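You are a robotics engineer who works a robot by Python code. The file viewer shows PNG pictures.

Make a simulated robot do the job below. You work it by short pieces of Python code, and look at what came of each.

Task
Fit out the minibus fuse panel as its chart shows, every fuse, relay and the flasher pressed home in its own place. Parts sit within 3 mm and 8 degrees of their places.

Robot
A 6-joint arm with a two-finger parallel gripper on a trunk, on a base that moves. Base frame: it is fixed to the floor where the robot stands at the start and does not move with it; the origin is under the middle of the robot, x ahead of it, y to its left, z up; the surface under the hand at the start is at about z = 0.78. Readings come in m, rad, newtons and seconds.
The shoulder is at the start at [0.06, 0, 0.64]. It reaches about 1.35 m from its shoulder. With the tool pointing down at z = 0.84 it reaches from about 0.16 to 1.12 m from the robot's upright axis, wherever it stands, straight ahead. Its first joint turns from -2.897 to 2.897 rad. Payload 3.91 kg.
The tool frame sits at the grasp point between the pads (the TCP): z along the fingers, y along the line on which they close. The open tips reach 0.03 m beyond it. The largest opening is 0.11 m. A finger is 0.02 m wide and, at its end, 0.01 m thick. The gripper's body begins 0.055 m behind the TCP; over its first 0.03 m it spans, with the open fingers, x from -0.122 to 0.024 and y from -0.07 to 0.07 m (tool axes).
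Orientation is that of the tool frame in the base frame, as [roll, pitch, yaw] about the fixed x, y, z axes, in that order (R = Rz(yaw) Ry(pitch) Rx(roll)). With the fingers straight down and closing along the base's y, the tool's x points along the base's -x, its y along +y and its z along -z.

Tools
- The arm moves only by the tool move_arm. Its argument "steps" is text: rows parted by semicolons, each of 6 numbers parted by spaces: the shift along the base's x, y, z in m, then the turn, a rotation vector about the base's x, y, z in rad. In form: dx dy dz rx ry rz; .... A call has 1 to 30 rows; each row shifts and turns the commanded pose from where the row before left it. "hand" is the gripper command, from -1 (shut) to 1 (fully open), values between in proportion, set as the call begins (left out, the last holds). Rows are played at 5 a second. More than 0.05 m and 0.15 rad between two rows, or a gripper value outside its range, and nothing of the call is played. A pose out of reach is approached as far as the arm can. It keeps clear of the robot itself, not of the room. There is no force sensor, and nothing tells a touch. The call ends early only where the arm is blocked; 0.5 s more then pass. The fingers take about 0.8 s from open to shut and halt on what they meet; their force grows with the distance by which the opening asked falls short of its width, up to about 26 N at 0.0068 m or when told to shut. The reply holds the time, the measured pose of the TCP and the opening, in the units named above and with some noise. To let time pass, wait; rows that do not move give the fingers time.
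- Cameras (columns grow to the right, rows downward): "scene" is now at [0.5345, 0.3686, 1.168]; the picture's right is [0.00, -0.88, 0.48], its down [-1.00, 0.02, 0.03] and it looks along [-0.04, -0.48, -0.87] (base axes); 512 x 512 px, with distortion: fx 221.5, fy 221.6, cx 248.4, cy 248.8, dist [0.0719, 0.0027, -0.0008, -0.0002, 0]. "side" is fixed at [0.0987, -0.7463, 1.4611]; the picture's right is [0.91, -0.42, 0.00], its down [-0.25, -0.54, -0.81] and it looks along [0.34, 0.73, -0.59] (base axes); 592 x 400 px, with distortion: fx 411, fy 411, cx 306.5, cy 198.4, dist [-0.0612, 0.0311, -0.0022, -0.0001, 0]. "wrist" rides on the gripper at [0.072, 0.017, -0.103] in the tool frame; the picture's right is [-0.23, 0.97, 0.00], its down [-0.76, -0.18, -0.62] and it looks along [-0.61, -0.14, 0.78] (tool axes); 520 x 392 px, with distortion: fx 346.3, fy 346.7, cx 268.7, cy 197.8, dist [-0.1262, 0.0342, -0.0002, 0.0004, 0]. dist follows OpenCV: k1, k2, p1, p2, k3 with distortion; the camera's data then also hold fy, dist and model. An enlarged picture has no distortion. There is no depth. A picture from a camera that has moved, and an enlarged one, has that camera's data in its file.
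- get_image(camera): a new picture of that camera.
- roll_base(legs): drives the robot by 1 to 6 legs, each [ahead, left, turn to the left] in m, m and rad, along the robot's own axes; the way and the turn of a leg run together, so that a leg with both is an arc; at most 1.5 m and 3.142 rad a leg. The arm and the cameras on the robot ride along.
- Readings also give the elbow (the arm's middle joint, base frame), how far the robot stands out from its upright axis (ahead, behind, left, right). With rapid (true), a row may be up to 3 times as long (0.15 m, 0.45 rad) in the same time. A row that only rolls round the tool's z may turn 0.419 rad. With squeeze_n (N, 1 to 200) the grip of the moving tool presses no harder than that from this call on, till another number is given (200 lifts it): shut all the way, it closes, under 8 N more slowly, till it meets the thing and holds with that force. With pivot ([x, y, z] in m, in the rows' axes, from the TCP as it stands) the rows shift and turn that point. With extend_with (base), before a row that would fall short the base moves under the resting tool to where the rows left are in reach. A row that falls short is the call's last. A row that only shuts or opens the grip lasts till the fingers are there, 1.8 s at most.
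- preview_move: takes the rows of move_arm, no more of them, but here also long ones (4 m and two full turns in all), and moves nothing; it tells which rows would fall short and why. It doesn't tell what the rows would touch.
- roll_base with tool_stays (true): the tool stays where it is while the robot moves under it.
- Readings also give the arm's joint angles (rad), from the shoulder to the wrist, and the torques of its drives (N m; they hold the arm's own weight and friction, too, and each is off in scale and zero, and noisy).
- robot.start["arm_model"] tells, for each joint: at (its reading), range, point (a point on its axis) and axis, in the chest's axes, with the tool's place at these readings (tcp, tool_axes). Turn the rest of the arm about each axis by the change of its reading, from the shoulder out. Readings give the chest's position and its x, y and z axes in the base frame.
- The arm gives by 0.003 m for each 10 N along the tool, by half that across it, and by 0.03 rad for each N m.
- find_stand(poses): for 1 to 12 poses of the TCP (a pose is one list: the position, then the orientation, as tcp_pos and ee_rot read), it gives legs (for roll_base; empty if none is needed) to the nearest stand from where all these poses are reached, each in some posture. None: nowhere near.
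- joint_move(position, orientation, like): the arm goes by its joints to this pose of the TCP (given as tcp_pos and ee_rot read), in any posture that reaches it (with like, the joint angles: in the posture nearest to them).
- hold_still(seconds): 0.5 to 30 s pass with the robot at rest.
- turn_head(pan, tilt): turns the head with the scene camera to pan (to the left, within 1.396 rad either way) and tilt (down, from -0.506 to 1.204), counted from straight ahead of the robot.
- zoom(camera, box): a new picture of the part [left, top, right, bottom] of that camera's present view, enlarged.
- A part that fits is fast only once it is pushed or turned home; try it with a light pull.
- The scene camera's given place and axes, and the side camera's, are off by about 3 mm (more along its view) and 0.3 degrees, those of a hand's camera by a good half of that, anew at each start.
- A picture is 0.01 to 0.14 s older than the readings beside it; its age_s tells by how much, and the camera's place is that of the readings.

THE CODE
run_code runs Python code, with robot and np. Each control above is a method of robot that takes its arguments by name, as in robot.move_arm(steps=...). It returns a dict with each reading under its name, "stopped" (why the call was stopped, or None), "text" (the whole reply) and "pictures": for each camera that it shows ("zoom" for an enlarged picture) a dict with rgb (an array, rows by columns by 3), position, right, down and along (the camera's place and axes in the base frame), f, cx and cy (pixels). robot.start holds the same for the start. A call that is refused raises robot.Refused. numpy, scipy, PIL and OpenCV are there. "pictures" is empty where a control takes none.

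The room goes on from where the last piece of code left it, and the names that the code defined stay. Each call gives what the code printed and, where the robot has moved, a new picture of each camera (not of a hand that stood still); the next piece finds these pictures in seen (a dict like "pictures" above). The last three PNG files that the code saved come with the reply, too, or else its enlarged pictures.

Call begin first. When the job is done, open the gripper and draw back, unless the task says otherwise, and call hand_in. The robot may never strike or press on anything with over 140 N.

Request:
begin()

```text
The code runs in /workdir/runs/start0.
t: 0.0
tcp_pos: [0.4267, 0.4131, 1.1168]
ee_rot: [-3.139, -0.001, -3.14]
opening: 0.1102
joint angles: [-0.845, -0.065, 0.0, 1.555, -0.002, 1.649, 0.845]
joint torques: [1.35, -21.97, -0.14, -20.52, 0.0, 0.04, -0.12]
elbow: [0.0666, 0.0079, 1.235]
robot x, y, heading: [-0.001, -0.0012, 0.005]
stands out: [0.552, 0.305, 0.482, 0.305]
chest position: [0.0616, 0.0014, 0.6402]
chest axes: [[1.0, 0.0, -0.0021], [0.0, 1.0, -0.0013], [0.0021, 0.0013, 1.0]]
head pan, tilt: [-0.503, 0.035]
at 0 s; pictures: scene, wrist, side
```

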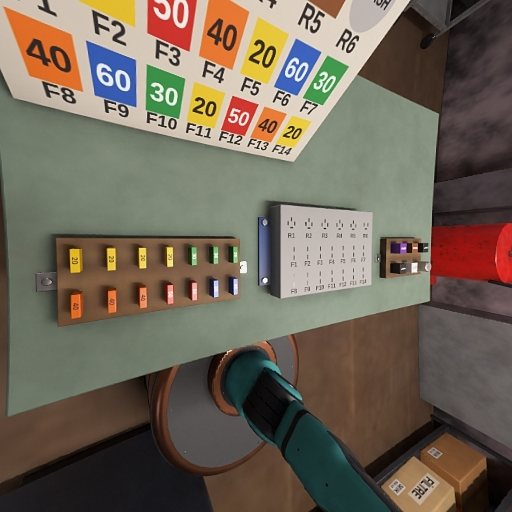

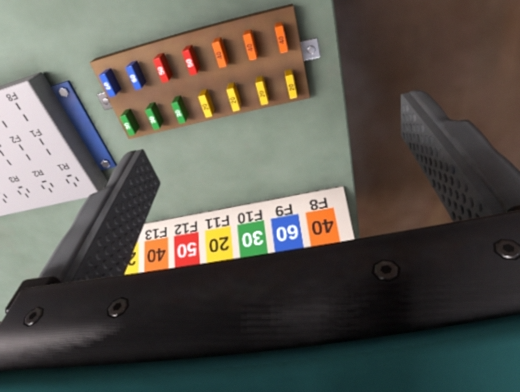

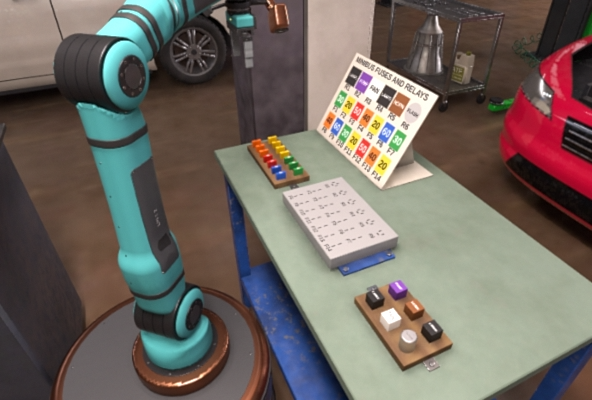

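```python
import json
print({k:v for k,v in robot.start.items() if k not in('pictures',)})
for k,p in robot.start['pictures'].items(): print(k,{a:b for a,b in p.items() if a!='rgb'})
from PIL import Image
a=robot.zoom(camera='side',box=[310,45,450,195])
b=robot.zoom(camera='side',box=[345,270,465,380])
c=robot.zoom(camera='scene',box=[255,190,385,310])
print({k:v for k,v in a['pictures']['zoom'].items() if k!='rgb'}, a['pictures']['zoom']['rgb'].shape)
```

```text
{'stopped': None, 'text': 't: 0.0\ntcp_pos: [0.4267, 0.4131, 1.1168]\nee_rot: [-3.139, -0.001, -3.14]\nopening: 0.1102\njoint angles: [-0.845, -0.065, 0.0, 1.555, -0.002, 1.649, 0.845]\njoint torques: [1.35, -21.97, -0.14, -20.52, 0.0, 0.04, -0.12]\nelbow: [0.0666, 0.0079, 1.235]\nrobot x, y, heading: [-0.001, -0.0012, 0.005]\nstands out: [0.552, 0.305, 0.482, 0.305]\nchest position: [0.0616, 0.0014, 0.6402]\nchest axes: [[1.0, 0.0, -0.0021], [0.0, 1.0, -0.0013], [0.0021, 0.0013, 1.0]]\nhead pan, tilt: [-0.503, 0.035]', 't': 0.0, 'tcp_pos': [0.4267, 0.4131, 1.1168], 'ee_rot': [-3.139, -0.001, -3.14], 'opening': 0.1102, 'joint angles': [-0.845, -0.065, 0.0, 1.555, -0.002, 1.649, 0.845], 'joint torques': [1.35, -21.97, -0.14, -20.52, 0.0, 0.04, -0.12], 'elbow': [0.0666, 0.0079, 1.235], 'robot x, y, heading': [-0.001, -0.0012, 0.005], 'stands out': [0.552, 0.305, 0.482, 0.305], 'chest position': [0.0616, 0.0014, 0.6402], 'chest axes': [[1.0, 0.0, -0.0021], [0.0, 1.0, -0.0013], [0.0021, 0.0013, 1.0]], 'head pan, tilt': [-0.503, 0.035], 'arm_model': {'at': [-0.84456, -0.06458, 0.0, 1.55509, -0.00087, 1.65003, 0.84422], 'range': [[-2.86234, 2.86234], [-1.46608, 2.05949], [0.0, 0.0], [0.03491, 2.56563], [-2.86234, 2.86234], [-2.00713, 2.00713], [-3.00197, 3.00197]], 'point': [[-0.001, -0.0006, -0.1494], [-0.0013, -0.0008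, 0.0006], [-0.0093, -0.0096, 0.1781], [0.0026, 0.0043, 0.5952], [0.1159, 0.1319, 0.6557], [0.3622, 0.4092, 0.6865], [0.3624, 0.4093, 0.6165]], 'axis': [[0.0021, 0.0013, -1.0], [-0.7477, 0.6641, -0.0007], [0.0, 0.0, 0.0], [-0.7477, 0.6641, -0.0007], [0.6618, 0.7452, 0.0825], [-0.7476, 0.6641, -0.0016], [0.0035, 0.0015, -1.0]], 'slides': [False, False, False, False, False, False, False], 'tcp': [0.3629, 0.4095, 0.4815], 'tool_axes': [[-1.0, -0.0002, -0.0035], [-0.0002, 1.0, 0.0015], [0.0035, 0.0015, -1.0]]}}
scene {'position': array([0.5345, 0.3686, 1.168 ]), 'right': array([ 5.000e-04, -8.754e-01,  4.833e-01]), 'down': array([-0.9994,  0.0168,  0.0315]), 'along': array([-0.0357, -0.483 , -0.8749]), 'f': 221.5, 'cx': 248.4, 'cy': 248.8, 'fy': 221.6, 'dist': array([ 0.0719,  0.0027, -0.0008, -0.0002,  0.    ]), 'model': 'radial', 'age_s': 0.044}
wrist {'position': array([0.3556, 0.4291, 1.2205]), 'right': array([ 2.275e-01,  9.738e-01, -8.000e-04]), 'down': array([ 0.7627, -0.1778,  0.6218]), 'along': array([ 0.6053, -0.1421, -0.7832]), 'f': 346.3, 'cx': 268.7, 'cy': 197.8, 'fy': 346.7, 'dist': array([-0.1262,  0.0342, -0.0002,  0.0004,  0.    ]), 'model': 'radial', 'age_s': 0.026}
side {'position': array([ 0.0987, -0.7463,  1.4611]), 'right': array([ 0.9081, -0.4187,  0.    ]), 'down': array([-0.2472, -0.5362, -0.8071]), 'along': array([ 0.3379,  0.7329, -0.5905]), 'f': 411.0, 'cx': 306.5, 'cy': 198.4, 'fy': 411.0, 'dist': array([-0.0612,  0.0311, -0.0022, -0.0001,  0.    ]), 'model': 'radial', 'age_s': 0.021}
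{'position': array([ 0.0987, -0.7463,  1.4611]), 'right': array([ 0.9081, -0.4187,  0.    ]), 'down': array([-0.2472, -0.5362, -0.8071]), 'along': array([ 0.3379,  0.7329, -0.5905]), 'f': 1080.1, 'cx': 100.3, 'cy': 407.5, 'age_s': 0.021} (399, 592, 3)
at 0 s; pictures: 002_zoom.png, 003_zoom.png, 004_zoom.png
```

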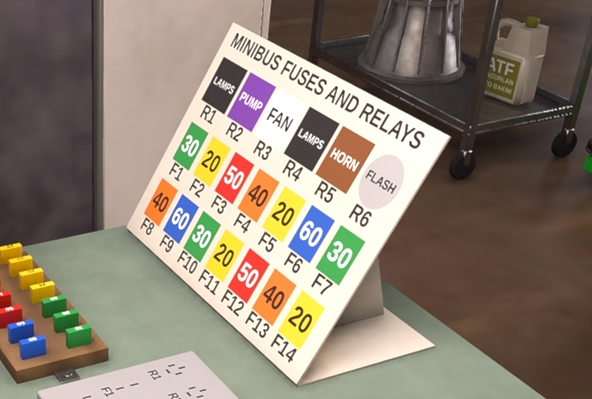

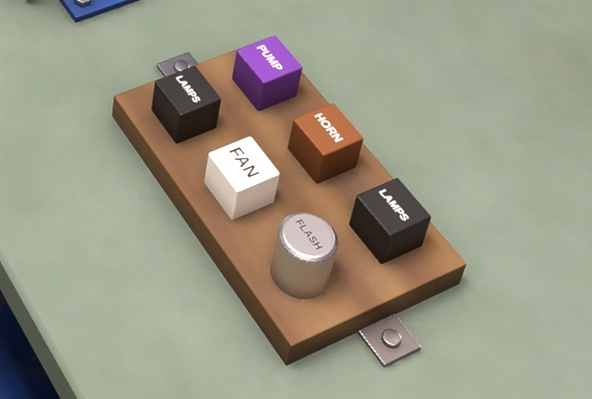

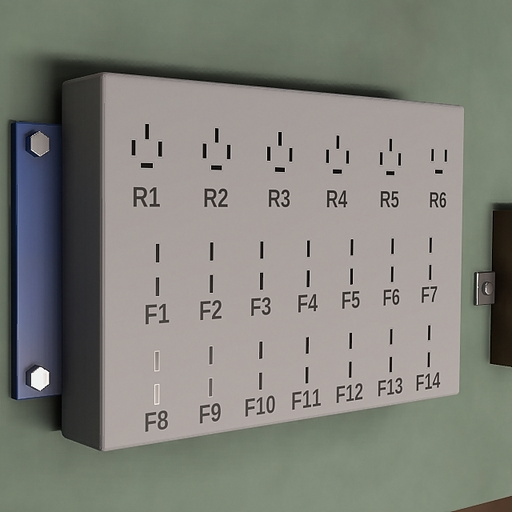

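```python
a=robot.zoom(camera='side',box=[190,0,330,100])
b=robot.zoom(camera='scene',box=[30,170,250,390])
c=robot.zoom(camera='side',box=[235,125,325,195])
```

```text
at 0 s; pictures: 005_zoom.png, 006_zoom.png, 007_zoom.png
```

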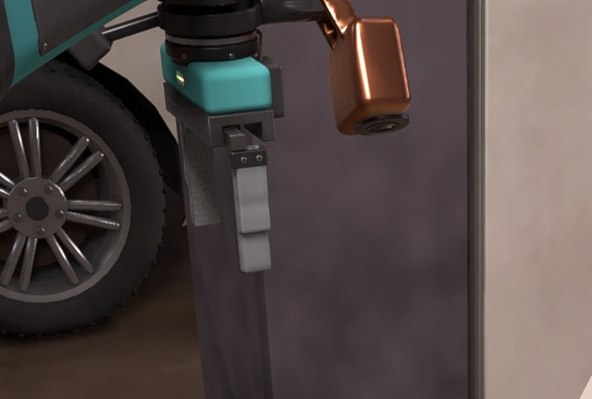

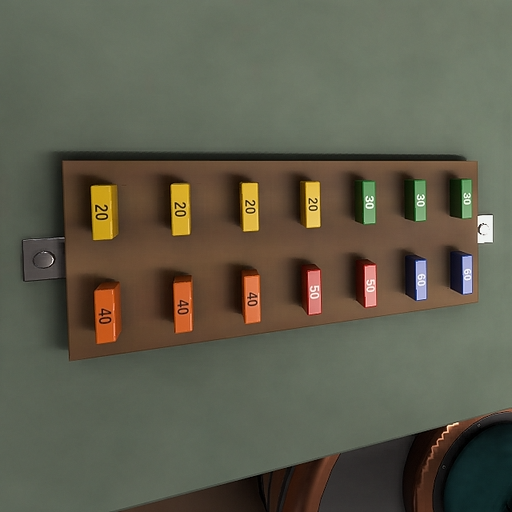

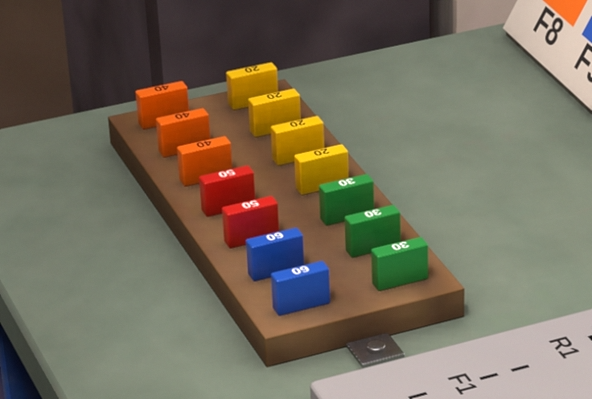

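```python
import cv2, time, pickle
from scipy.spatial.transform import Rotation as Rot
from scipy.optimize import least_squares
np.set_printoptions(precision=4,suppress=True,linewidth=160)
def camK(p):
    return np.array([[p['f'],0,p['cx']],[0,p.get('fy',p['f']),p['cy']],[0,0,1.]]), np.array(p.get('dist',np.zeros(5)),float)
def camR(p):
    M=np.array([p['right'],p['down'],p['along']],float).T
    u,s,vt=np.linalg.svd(M); return u@vt
def ray(p,uv):
    K,d=camK(p)
    n=cv2.undistortPointsIter(np.array(uv,float).reshape(-1,1,2),K,d,None,None,(3,50,1e-10)).reshape(-1,2)
    v=np.c_[n,np.ones(len(n))]@camR(p).T
    return v/np.linalg.norm(v,axis=1,keepdims=True)
def onz(p,uv,z):
    v=ray(p,uv); o=np.array(p['position'])
    return o+v*((z-o[2])/v[:,2])[:,None]
def proj(p,X):
    K,d=camK(p); Xc=(np.array(X,float).reshape(-1,3)-p['position'])@camR(p)
    return cv2.projectPoints(Xc,np.zeros(3),np.zeros(3),K,d)[0].reshape(-1,2)
def tri(obs):
    A=np.zeros((3,3));b=np.zeros(3)
    for p,uv in obs:
        v=ray(p,uv)[0];M=np.eye(3)-np.outer(v,v);A+=M;b+=M@p['position']
    X=np.linalg.solve(A,b); return X,[np.round(proj(p,X)[0]-uv,1) for p,uv in obs]
S=robot.start['pictures']
sc,sd,wr=S['scene'],S['side'],S['wrist']
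for n,u1,u2 in [('panel far-left',(279,202),(341,177)),('panel near-left',(279,298),(283,193)),('panel near-right',(372,283),(331,260)),('panel far-right',(372,211),(397,237)),('chart low right',(294,161),(381,190)),('chart low left',(13,97),(316,129)),('rack near right',(240,300),(275,183))]:
    print(n,*tri([(sc,u1),(sd,u2)]))
print(onz(sd,[(375,285),(352,296),(402,364),(453,342)],0.80))
print(onz(sd,[(356,53),(439,94)],1.0))
```

```text
panel far-left [0.6059 0.1085 0.8158] [array([-0.9,  2. ]), array([ 1.3, -0.6])]
panel near-left [0.4212 0.1046 0.8151] [array([-0. ,  0.2]), array([ 0.1, -0. ])]
panel near-right [ 0.4234 -0.1807  0.8187] [array([-0.7,  1.5]), array([ 1.9, -0.4])]
panel far-right [ 0.6037 -0.1749  0.8166] [array([-1.4,  2. ]), array([ 2.1, -1.1])]
chart low right [0.7039 0.0448 0.7824] [array([-0.8,  1.7]), array([ 1.1, -0.7])]
chart low left [0.6981 0.4681 0.7837] [array([-0.2,  1.3]), array([ 0.4, -0.1])]
rack near right [0.4253 0.1823 0.7991] [array([ 0.3, -0.8]), array([-0.6, -0. ])]
[[ 0.4786 -0.2696  0.8   ]
 [ 0.4194 -0.2751  0.8   ]
 [ 0.4224 -0.4484  0.8   ]
 [ 0.5349 -0.4518  0.8   ]]
[[0.9134 0.5806 1.    ]
 [0.935  0.135  1.    ]]
at 0 s; pictures: none, as the robot has not moved
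```

```python
v=ray(sd,(439,94))[0]; print('chart top right', sd['position']+v*(0.045-sd['position'][1])/v[1])
v=ray(sd,(356,53))[0]; print('chart top left', sd['position']+v*(0.468-sd['position'][1])/v[1])
r=robot.turn_head(pan=0.2,tilt=0.75)
print(r['text']); 
for k,p in r['pictures'].items(): print(k,{a:b for a,b in p.items() if a!='rgb'})
for i in range(5):
    r=robot.hold_still(seconds=0.5); print(r['tcp_pos'],r['ee_rot'],r['opening'],r['joint angles'],r['joint torques'])
for i in range(4):
    r=robot.get_image(camera='wrist'); p=r['pictures']['wrist'];print(p['position'],p['along'], list(r.keys()))
```

```text
chart top right [0.8496 0.045  1.0471]
chart top left [0.8443 0.468  1.0391]
t: 1.3
tcp_pos: [0.4269, 0.4132, 1.1165]
ee_rot: [-3.139, -0.002, -3.14]
opening: 0.1102
joint angles: [-0.845, -0.065, 0.0, 1.555, 0.0, 1.651, 0.845]
joint torques: [0.94, -22.06, 0.04, -21.5, 0.05, 0.05, -0.07]
elbow: [0.0664, 0.0053, 1.2342]
robot x, y, heading: [-0.001, -0.0012, 0.005]
stands out: [0.538, 0.305, 0.483, 0.305]
chest position: [0.0616, 0.0014, 0.6402]
chest axes: [[1.0, 0.0, -0.0021], [0.0, 1.0, -0.0013], [0.0021, 0.0013, 1.0]]
head pan, tilt: [-0.005, 0.541]
cut short: leg 1
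[0.4269, 0.4132, 1.1165] [-3.139, -0.002, -3.14] 0.1102 [-0.845, -0.065, 0.0, 1.555, 0.0, 1.651, 0.845] [1.04, -21.84, -0.16, -21.44, -0.02, 0.15, -0.1]
[0.4269, 0.4132, 1.1165] [-3.139, -0.002, -3.14] 0.1102 [-0.845, -0.065, 0.0, 1.555, 0.0, 1.651, 0.845] [1.5, -22.37, 0.06, -21.76, 0.03, 0.09, -0.12]
[0.4269, 0.4132, 1.1165] [-3.139, -0.002, -3.14] 0.1102 [-0.845, -0.065, 0.0, 1.555, 0.0, 1.651, 0.845] [1.75, -21.73, -0.2, -21.2, 0.09, 0.19, -0.14]
[0.4269, 0.4132, 1.1165] [-3.139, -0.002, -3.14] 0.1102 [-0.845, -0.065, 0.0, 1.555, 0.0, 1.651, 0.845] [2.12, -22.56, -0.62, -20.72, -0.02, 0.27, -0.15]
[0.4269, 0.4132, 1.1165] [-3.139, -0.002, -3.14] 0.1102 [-0.845, -0.065, 0.0, 1.555, 0.0, 1.651, 0.845] [1.14, -21.97, 0.23, -20.72, -0.04, 0.16, -0.08]
[0.3558 0.4294 1.2202] [ 0.6046 -0.1429 -0.7836] ['stopped', 'text', 'taken', 'pictures']
[0.3558 0.4294 1.2202] [ 0.6046 -0.1429 -0.7836] ['stopped', 'text', 'taken', 'pictures']
[0.3558 0.4294 1.2202] [ 0.6046 -0.1429 -0.7836] ['stopped', 'text', 'taken', 'pictures']
[0.3558 0.4294 1.2202] [ 0.6046 -0.1429 -0.7836] ['stopped', 'text', 'taken', 'pictures']
at 4 s; pictures: scene, wrist, side
```

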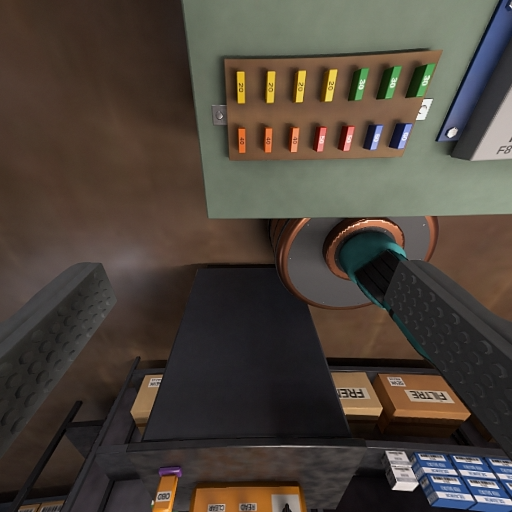

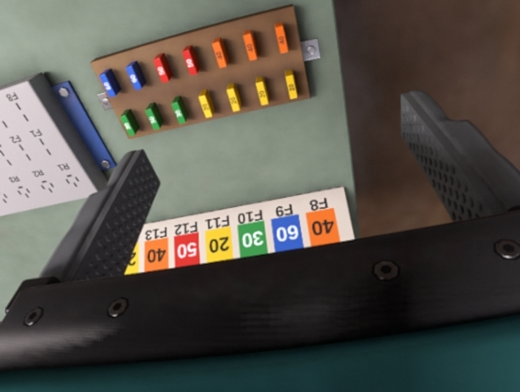

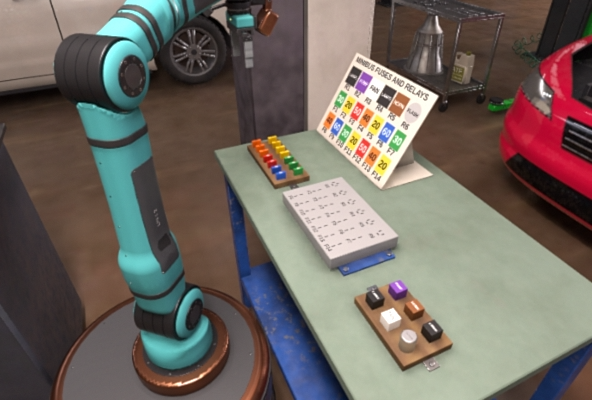

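```python
for k,p in seen.items(): print(k,{a:b for a,b in p.items() if a!='rgb'})
a=robot.zoom(camera='side',box=[210,0,310,70])
r=robot.hold_still(seconds=0.5);print(r['text'],r['stopped'])
```

```text
scene {'position': array([0.4879, 0.4121, 1.1571]), 'right': array([ 0.0002, -1.    ,  0.0081]), 'down': array([-0.8562,  0.004 ,  0.5166]), 'along': array([-0.5166, -0.007 , -0.8562]), 'f': 221.5, 'cx': 248.4, 'cy': 248.8, 'fy': 221.6, 'dist': array([ 0.0719,  0.0027, -0.0008, -0.0002,  0.    ]), 'model': 'radial', 'age_s': 0.043}
wrist {'position': array([0.3558, 0.4294, 1.2202]), 'right': array([ 0.2275,  0.9738, -0.002 ]), 'down': array([ 0.7633, -0.1771,  0.6213]), 'along': array([ 0.6046, -0.1429, -0.7836]), 'f': 346.3, 'cx': 268.7, 'cy': 197.8, 'fy': 346.7, 'dist': array([-0.1262,  0.0342, -0.0002,  0.0004,  0.    ]), 'model': 'radial', 'age_s': 0.025}
side {'position': array([ 0.0987, -0.7463,  1.4611]), 'right': array([ 0.9081, -0.4187,  0.    ]), 'down': array([-0.2472, -0.5362, -0.8071]), 'along': array([ 0.3379,  0.7329, -0.5905]), 'f': 411.0, 'cx': 306.5, 'cy': 198.4, 'fy': 411.0, 'dist': array([-0.0612,  0.0311, -0.0022, -0.0001,  0.    ]), 'model': 'radial', 'age_s': 0.02}
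t: 4.4
tcp_pos: [0.4269, 0.4132, 1.1165]
ee_rot: [-3.139, -0.002, -3.14]
opening: 0.1102
joint angles: [-0.845, -0.065, 0.0, 1.555, 0.0, 1.651, 0.845]
joint torques: [1.38, -22.06, -0.44, -21.6, -0.08, 0.22, -0.13]
elbow: [0.0664, 0.0053, 1.2342]
robot x, y, heading: [-0.001, -0.0012, 0.005]
stands out: [0.538, 0.305, 0.483, 0.305]
chest position: [0.0616, 0.0014, 0.6402]
chest axes: [[1.0, 0.0, -0.0021], [0.0, 1.0, -0.0013], [0.0021, 0.0013, 1.0]]
head pan, tilt: [-0.005, 0.541] None
at 4 s; pictures: scene, wrist, side, 019_zoom.png
```

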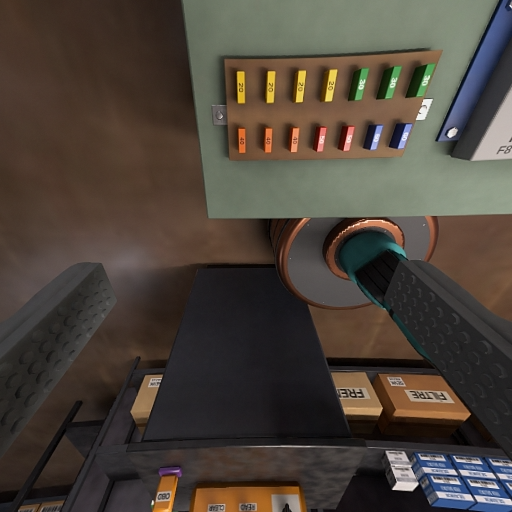

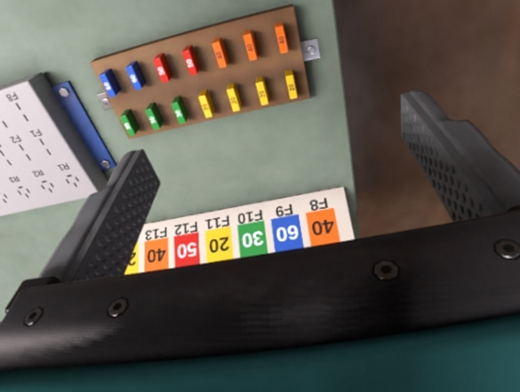

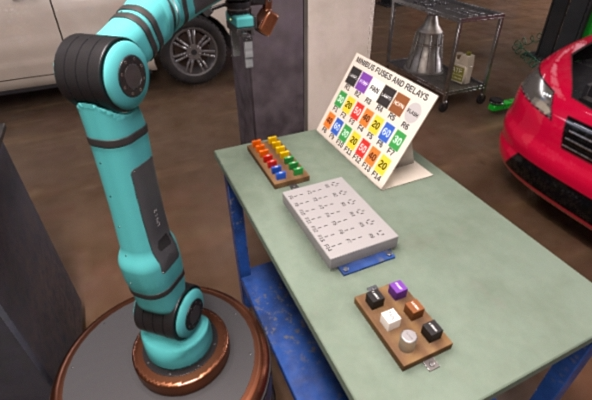

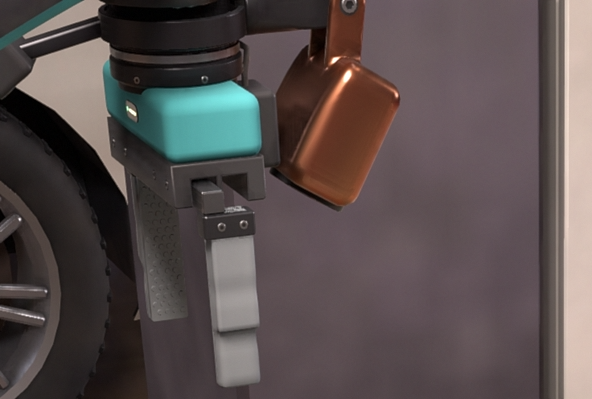

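```python
r=robot.turn_head(pan=0.0,tilt=0.45); print(r['head pan, tilt'],r['stopped'])
R0=np.diag([-1.,1,-1])
LAST={'r':r}
def pose(r=None):
    r=r or LAST['r']; return np.array(r['tcp_pos']),Rot.from_euler('xyz',r['ee_rot']).as_matrix()
def Rz(a): return Rot.from_rotvec([0,0,a]).as_matrix()
def rel(d,rv=(0,0,0),step=0.04,rstep=0.12,hand=None,pad=0,**kw):
    d=np.array(d,float);rv=np.array(rv,float)
    n=int(max(1,np.ceil(np.linalg.norm(d)/step-1e-9),np.ceil(np.linalg.norm(rv)/rstep-1e-9)))
    rows=[' '.join('%.6f'%x for x in np.r_[d,rv]/n)]*n+['0 0 0 0 0 0']*pad
    while rows:
        a=dict(steps='; '.join(rows[:30]),**kw); rows=rows[30:]
        if hand is not None:a['hand']=hand
        r=robot.move_arm(**a); LAST['r']=r
        if r['stopped']: print('STOPPED',r['stopped']); break
    return r
def goto(p,R=R0,**kw):
    p0,Rc=pose()
    return rel(np.array(p)-p0,Rot.from_matrix(R@Rc.T).as_rotvec(),**kw)
r=goto([0.45,0.0,1.05]);print(r['text'])
r=goto([0.48,-0.03,0.95]);print(r['text'])
```

```text
[0.0, 0.45] None
t: 8.9
tcp_pos: [0.4487, -0.0035, 1.0528]
ee_rot: [-3.139, -0.002, -3.14]
opening: 0.1102
joint angles: [0.009, -0.349, 0.0, 1.922, -0.002, 1.569, -0.01]
joint torques: [1.69, -4.65, -0.18, -22.32, 0.04, 0.16, -0.09]
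elbow: [-0.1006, 0.0038, 1.2137]
joints allow a turn about the tool's z of: [2.967, -2.967]
robot x, y, heading: [-0.001, -0.0012, 0.005]
stands out: [0.562, 0.305, 0.305, 0.305]
chest position: [0.0609, -0.0005, 0.6398]
chest axes: [[1.0, -0.0001, -0.0013], [0.0001, 1.0, 0.0], [0.0013, 0.0, 1.0]]
head pan, tilt: [0.0, 0.45]
t: 10.2
tcp_pos: [0.4791, -0.0322, 0.9502]
ee_rot: [-3.141, 0.001, -3.14]
opening: 0.1102
joint angles: [0.077, -0.291, 0.0, 2.066, 0.0, 1.365, -0.077]
joint torques: [1.08, -8.37, 0.19, -21.73, -0.03, -0.03, -0.02]
elbow: [-0.065, 0.0113, 1.2179]
joints allow a turn about the tool's z of: [2.967, -2.793]
robot x, y, heading: [-0.001, -0.0012, 0.005]
stands out: [0.592, 0.305, 0.305, 0.305]
chest position: [0.0611, -0.0005, 0.6398]
chest axes: [[1.0, 0.0, -0.0016], [0.0, 1.0, 0.0], [0.0016, 0.0, 1.0]]
head pan, tilt: [0.0, 0.45]
at 10 s; pictures: scene, wrist, side
```

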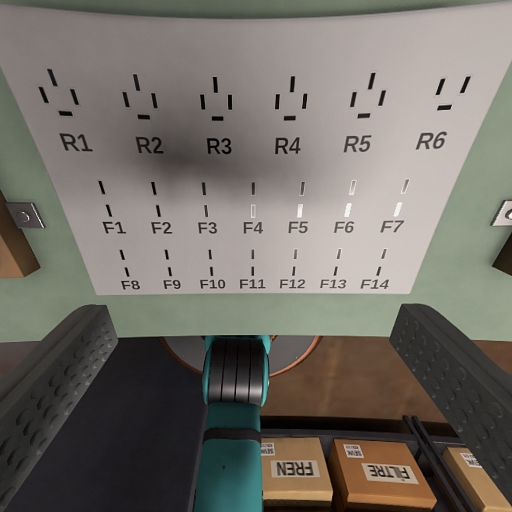

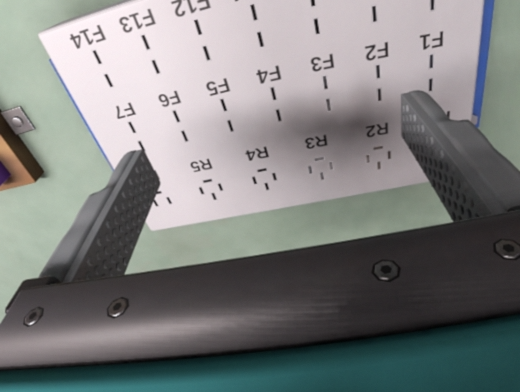

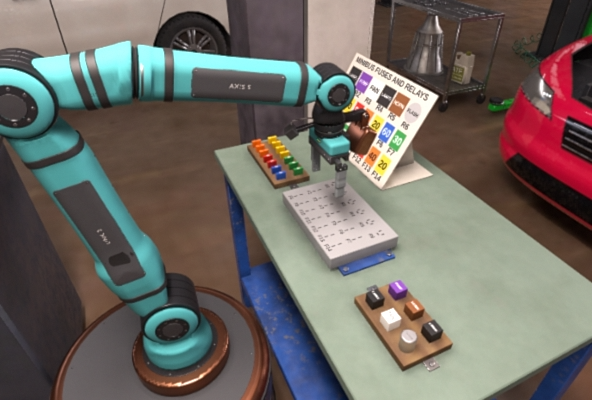

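```python
for i in range(3):
    r=robot.hold_still(seconds=0.5);LAST['r']=r; print(r['tcp_pos'],r['ee_rot'])
for k,p in seen.items(): print(k,{a:b for a,b in p.items() if a!='rgb'})
a=robot.zoom(camera='scene',box=[175,60,325,210])
b=robot.zoom(camera='scene',box=[400,50,490,140])
c=robot.zoom(camera='scene',box=[225,170,325,270])
```

```text
[0.4789, -0.0322, 0.9502] [-3.14, 0.004, 3.141]
[0.4789, -0.0321, 0.9502] [-3.14, 0.004, 3.141]
[0.4789, -0.0322, 0.9502] [-3.14, 0.004, 3.141]
scene {'position': array([ 0.5482, -0.0319,  0.988 ]), 'right': array([-0.0002, -1.    , -0.0004]), 'down': array([-0.9013,  0.    ,  0.4332]), 'along': array([-0.4332,  0.0004, -0.9013]), 'f': 221.5, 'cx': 248.4, 'cy': 248.8, 'fy': 221.6, 'dist': array([ 0.0719,  0.0027, -0.0008, -0.0002,  0.    ]), 'model': 'radial', 'age_s': 0.028}
wrist {'position': array([ 0.4071, -0.015 ,  1.0515]), 'right': array([ 0.227 ,  0.9739, -0.0001]), 'down': array([ 0.76  , -0.1771,  0.6253]), 'along': array([ 0.609 , -0.142 , -0.7804]), 'f': 346.3, 'cx': 268.7, 'cy': 197.8, 'fy': 346.7, 'dist': array([-0.1262,  0.0342, -0.0002,  0.0004,  0.    ]), 'model': 'radial', 'age_s': 0.043}
side {'position': array([ 0.0987, -0.7463,  1.4611]), 'right': array([ 0.9081, -0.4187,  0.    ]), 'down': array([-0.2472, -0.5362, -0.8071]), 'along': array([ 0.3379,  0.7329, -0.5905]), 'f': 411.0, 'cx': 306.5, 'cy': 198.4, 'fy': 411.0, 'dist': array([-0.0612,  0.0311, -0.0022, -0.0001,  0.    ]), 'model': 'radial', 'age_s': 0.038}
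at 12 s; pictures: scene, wrist, side, 029_zoom.png, 030_zoom.png, 031_zoom.png
```

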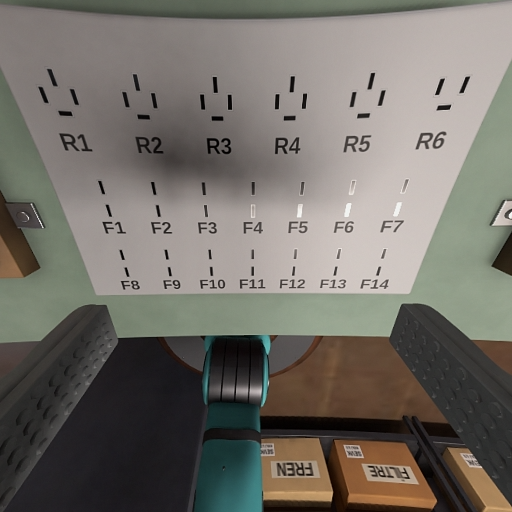

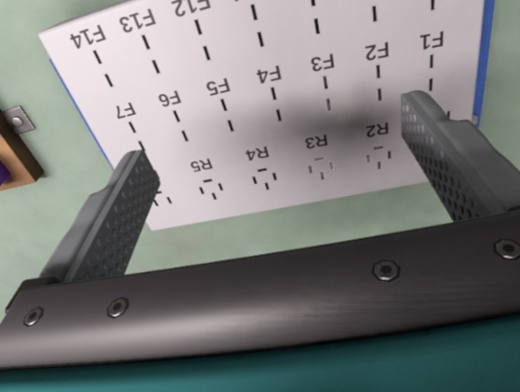

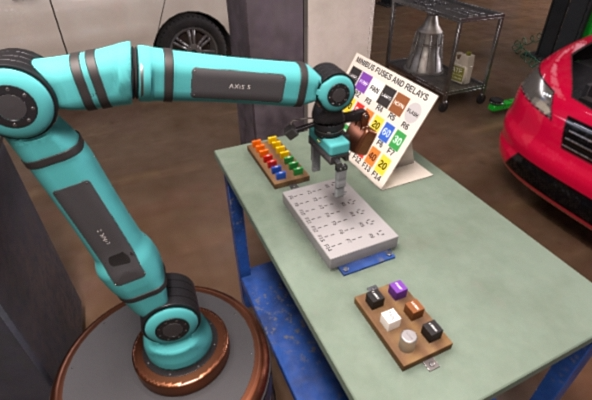

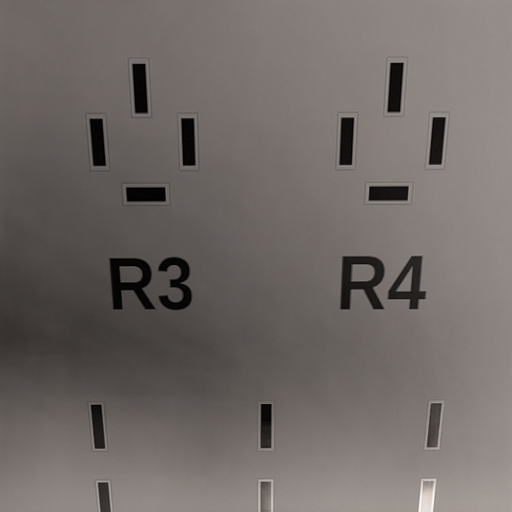

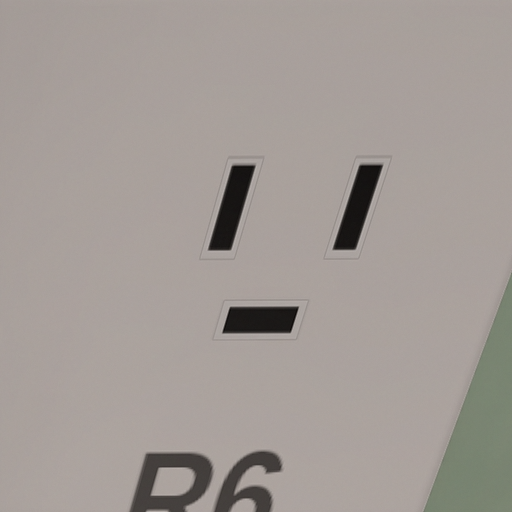

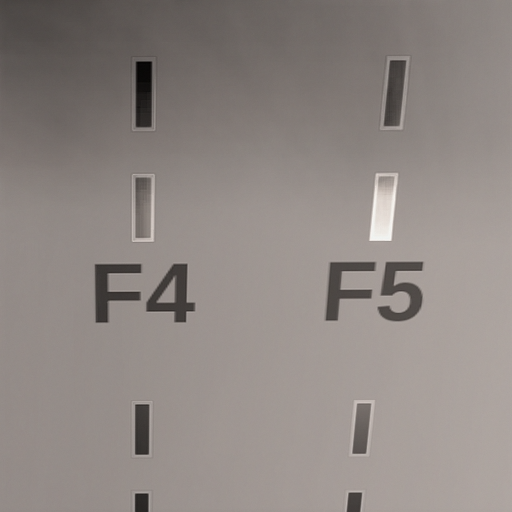

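```python
def settle(t=0.6):
    r=robot.hold_still(seconds=t);LAST['r']=r;return r
def snap(cams=('scene','wrist'),t=0.6):
    r=settle(t); d={'r':{k:v for k,v in r.items() if k not in('pictures','text')}}
    for c in cams: d[c]=robot.get_image(camera=c)['pictures'][c]
    return d
CAL=[]
poses=[([0.48,-0.03,0.95],[0,0,0]),([0.52,-0.03,0.99],[0,0,0]),([0.46,0.03,0.92],[0,0,0.45]),([0.46,-0.09,0.92],[0,0,-0.45]),
([0.44,-0.03,0.89],[0,0,0]),([0.52,-0.08,0.89],[0,0,0]),([0.52,0.04,0.89],[0,0,0]),([0.48,-0.03,0.93],[0.25,0,0]),([0.48,-0.03,0.93],[-0.25,0,0]),
([0.48,-0.03,0.93],[0,0.2,0]),([0.48,-0.03,0.94],[0,-0.25,0]),([0.50,-0.03,0.93],[0,0,0.9]),([0.50,-0.03,0.93],[0,0,-0.9]),([0.50,-0.03,0.93],[0,0,0])]
for p,rv in poses:
    r=goto(p,Rot.from_rotvec(rv).as_matrix()@R0)
    d=snap(t=1.0);CAL.append(d)
    P,R=pose()
    print(P-p,Rot.from_matrix(R@(Rot.from_rotvec(rv).as_matrix()@R0).T).as_rotvec(),[(R.T@(d[c]['position']-P), R.T@d[c]['along']) for c in('scene',)])
pickle.dump(CAL,open('cal.pkl','wb'))
Image.fromarray(np.vstack([np.hstack([cv2.resize(d['scene']['rgb'],(300,300)) for d in CAL[i:i+5]]+[np.zeros((300,300,3),np.uint8)]*(5-len(CAL[i:i+5]))) for i in (0,5,10)])).save('m.png')
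```

```text
[0.0005 0.0018 0.    ] [ 0.0086 -0.002   0.0006] [(array([-0.0685, -0.001 , -0.038 ]), array([0.4349, 0.0004, 0.9005]))]
[ 0.0011  0.0009 -0.0011] [-0.0006 -0.002   0.0016] [(array([-0.0686, -0.0003, -0.0381]), array([0.4359, 0.0012, 0.9   ]))]
[-0.0022 -0.0014 -0.0008] [-0.0025  0.0066 -0.0054] [(array([-0.0696,  0.0004, -0.0385]), array([0.4332, 0.    , 0.9014]))]
[0.0024 0.0015 0.0007] [-0.0028  0.0025 -0.0006] [(array([-0.0684, -0.    , -0.0392]), array([0.4336, 0.0021, 0.9011]))]
[-0.0009  0.0021  0.0012] [-0.0036 -0.003   0.0006] [(array([-0.0689, -0.0009, -0.0378]), array([0.4343, 0.0009, 0.9007]))]
[ 0.0007 -0.0029  0.0014] [ 0.0066 -0.004   0.0016] [(array([-0.0692,  0.0007, -0.0376]), array([0.4362, 0.0002, 0.8999]))]
[ 0.0022  0.0019 -0.0006] [-0.0016  0.004   0.0006] [(array([-0.0678, -0.0006, -0.0387]), array([ 0.4359, -0.0008,  0.9   ]))]
[0.     0.0008 0.0004] [ 0.0006 -0.001  -0.0006] [(array([-0.0668, -0.0011, -0.0383]), array([ 0.4359, -0.0013,  0.9   ]))]
[-0.0023 -0.0019 -0.0022] [-0.0036 -0.      0.0006] [(array([-0.0682,  0.0009, -0.0391]), array([0.4348, 0.0018, 0.9005]))]
[0.0012 0.0004 0.0018] [ 0.0055 -0.     -0.0047] [(array([-0.0675, -0.0004, -0.0371]), array([ 0.4366, -0.0025,  0.8997]))]
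[-0.0008  0.     -0.0014] [-0.0054  0.003  -0.005 ] [(array([-0.0684,  0.0003, -0.0387]), array([ 0.4348, -0.0005,  0.9006]))]
[-0.0007 -0.0001  0.0007] [0.0022 0.0028 0.0026] [(array([-0.069 , -0.0006, -0.0375]), array([ 0.4348, -0.0013,  0.9005]))]
[-0.0013 -0.0002  0.0011] [ 0.0005 -0.0055  0.0014] [(array([-0.069 ,  0.0008, -0.0374]), array([0.4358, 0.0001, 0.9   ]))]
[ 0.0022  0.     -0.0015] [-0.0006  0.004  -0.0036] [(array([-0.0679,  0.0001, -0.0395]), array([0.4347, 0.0006, 0.9005]))]
at 48 s; pictures: scene, wrist, side, m.png
```

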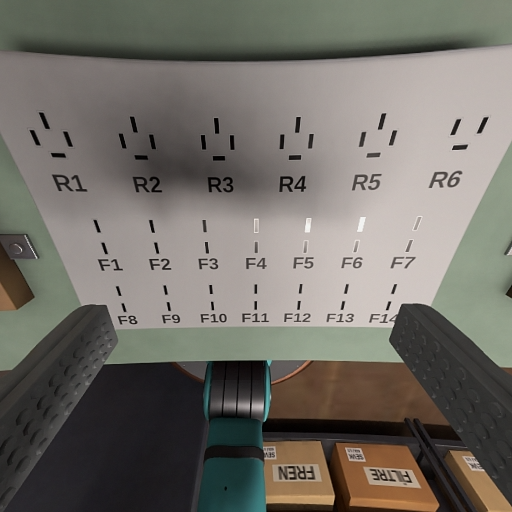

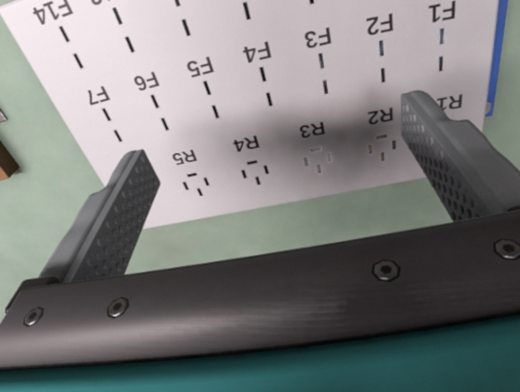

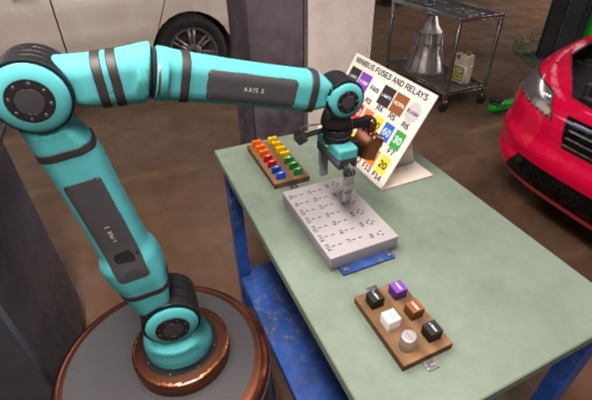

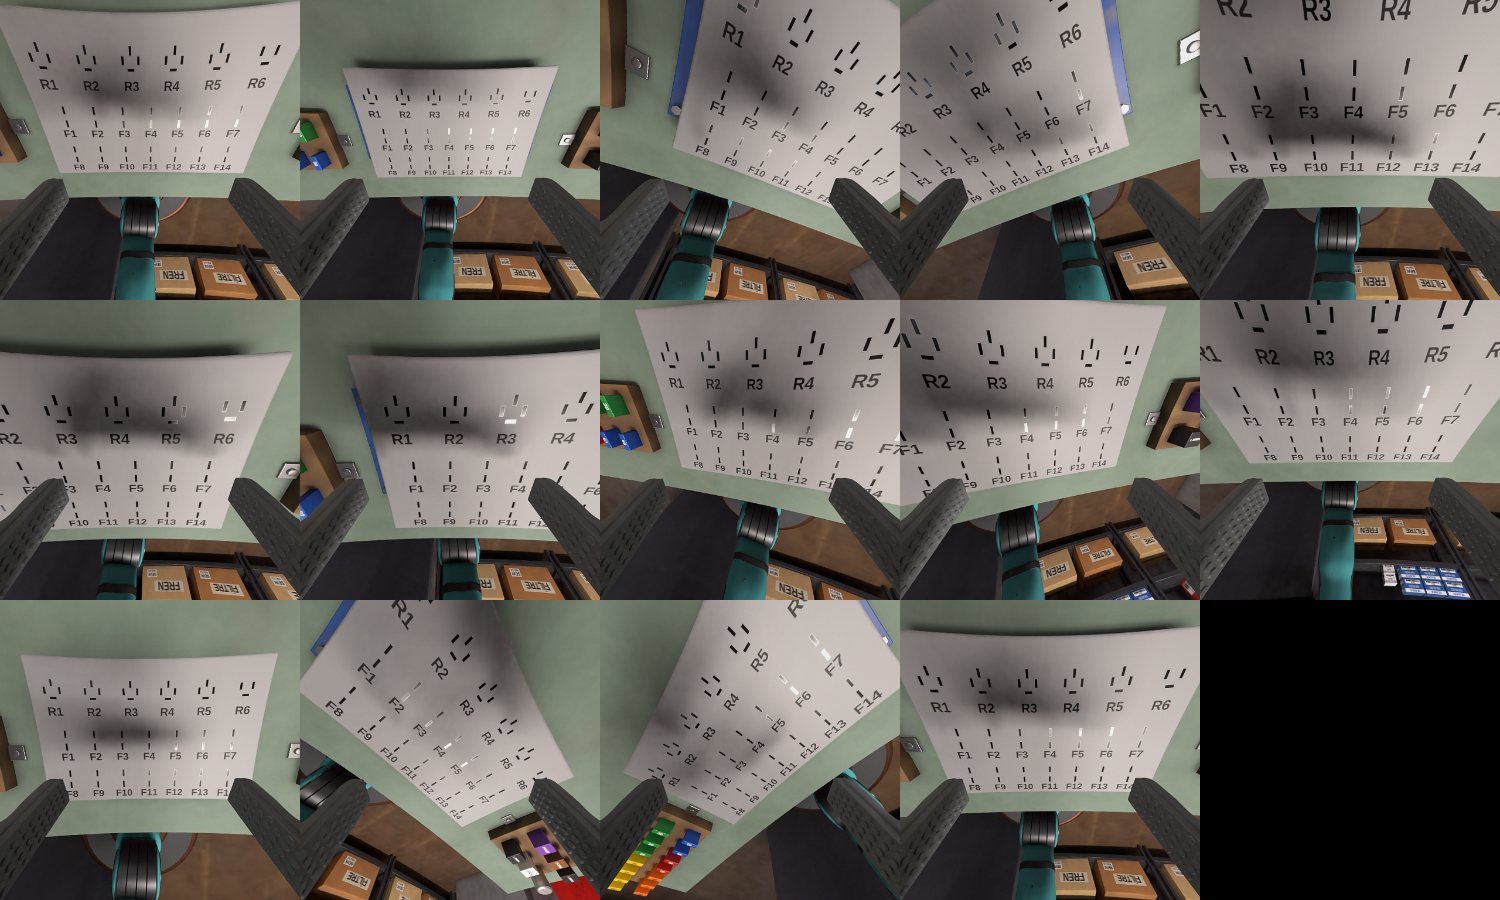

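```python
for d in CAL:
    P,R=pose(d['r']); Rs=camR(d['scene'])
    print(R.T@(d['wrist']['position']-P),R.T@d['wrist']['along'], '| wrist in scene',Rs.T@(d['wrist']['position']-d['scene']['position']))
def rect(p,z,xr,yr,res=0.0004):
    # rows: x from high to low ; cols: y from high to low
    xs=np.arange(xr[1],xr[0],-res);ys=np.arange(yr[1],yr[0],-res)
    X,Y=np.meshgrid(xs,ys,indexing='ij')
    Xc=(np.c_[X.ravel(),Y.ravel(),np.full(X.size,z)]-p['position'])@camR(p)
    uv=pcam(p,Xc).astype(np.float32).reshape(X.shape+(2,))
    return cv2.remap(p['rgb'],uv[...,0],uv[...,1],cv2.INTER_CUBIC)
def pcam(p,Xc):
    K,d=camK(p); z=np.maximum(Xc[:,2],1e-4); x=Xc[:,0]/z;y=Xc[:,1]/z; r2=np.minimum(x*x+y*y,6)
    k=1+d[0]*r2+d[1]*r2**2+d[4]*r2**3
    xd=x*k+2*d[2]*x*y+d[3]*(r2+2*x*x); yd=y*k+d[2]*(r2+2*y*y)+2*d[3]*x*y
    return np.c_[K[0,0]*xd+K[0,2],K[1,1]*yd+K[1,2]]
XR,YR=(0.41,0.62),(-0.19,0.12)
Image.fromarray(np.vstack([np.hstack([rect(CAL[i][c],0.817,XR,YR) for c in('scene','wrist')]) for i in(0,13)])).save('m.png')
```

```text
[ 0.0714  0.0139 -0.1016] [-0.6065 -0.1416  0.7823] | wrist in scene [-0.0148  0.1536  0.0035]
[ 0.0715  0.0157 -0.1006] [-0.6056 -0.1422  0.7829] | wrist in scene [-0.0158  0.1533  0.0048]
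[ 0.0716  0.0162 -0.1015] [-0.609  -0.1424  0.7804] | wrist in scene [-0.0158  0.1545  0.0044]
[ 0.0727  0.0164 -0.103 ] [-0.6087 -0.1402  0.7809] | wrist in scene [-0.0166  0.1548  0.0037]
[ 0.071   0.0159 -0.1016] [-0.6078 -0.1412  0.7814] | wrist in scene [-0.0168  0.1537  0.0033]
[ 0.0726  0.0168 -0.1021] [-0.6065 -0.1427  0.7822] | wrist in scene [-0.0159  0.1557  0.0038]
[ 0.0727  0.0144 -0.1023] [-0.6065 -0.1422  0.7822] | wrist in scene [-0.0149  0.1542  0.004 ]
[ 0.0739  0.0135 -0.1025] [-0.6057 -0.1429  0.7828] | wrist in scene [-0.0147  0.1546  0.0035]
[ 0.0721  0.0177 -0.1039] [-0.6065 -0.141   0.7825] | wrist in scene [-0.0166  0.1545  0.0027]
[ 0.0733  0.016  -0.1009] [-0.6046 -0.1441  0.7833] | wrist in scene [-0.0162  0.1545  0.0041]
[ 0.0721  0.0162 -0.104 ] [-0.6065 -0.1404  0.7826] | wrist in scene [-0.0163  0.1548  0.0023]
[ 0.073   0.0149 -0.1012] [-0.6071 -0.1393  0.7823] | wrist in scene [-0.0158  0.1556  0.0043]
[ 0.071   0.0181 -0.1023] [-0.605  -0.1419  0.7835] | wrist in scene [-0.0173  0.1543  0.0026]
[ 0.0726  0.0174 -0.1047] [-0.6072 -0.1409  0.782 ] | wrist in scene [-0.0172  0.1549  0.0023]
at 48 s; pictures: m.png
```

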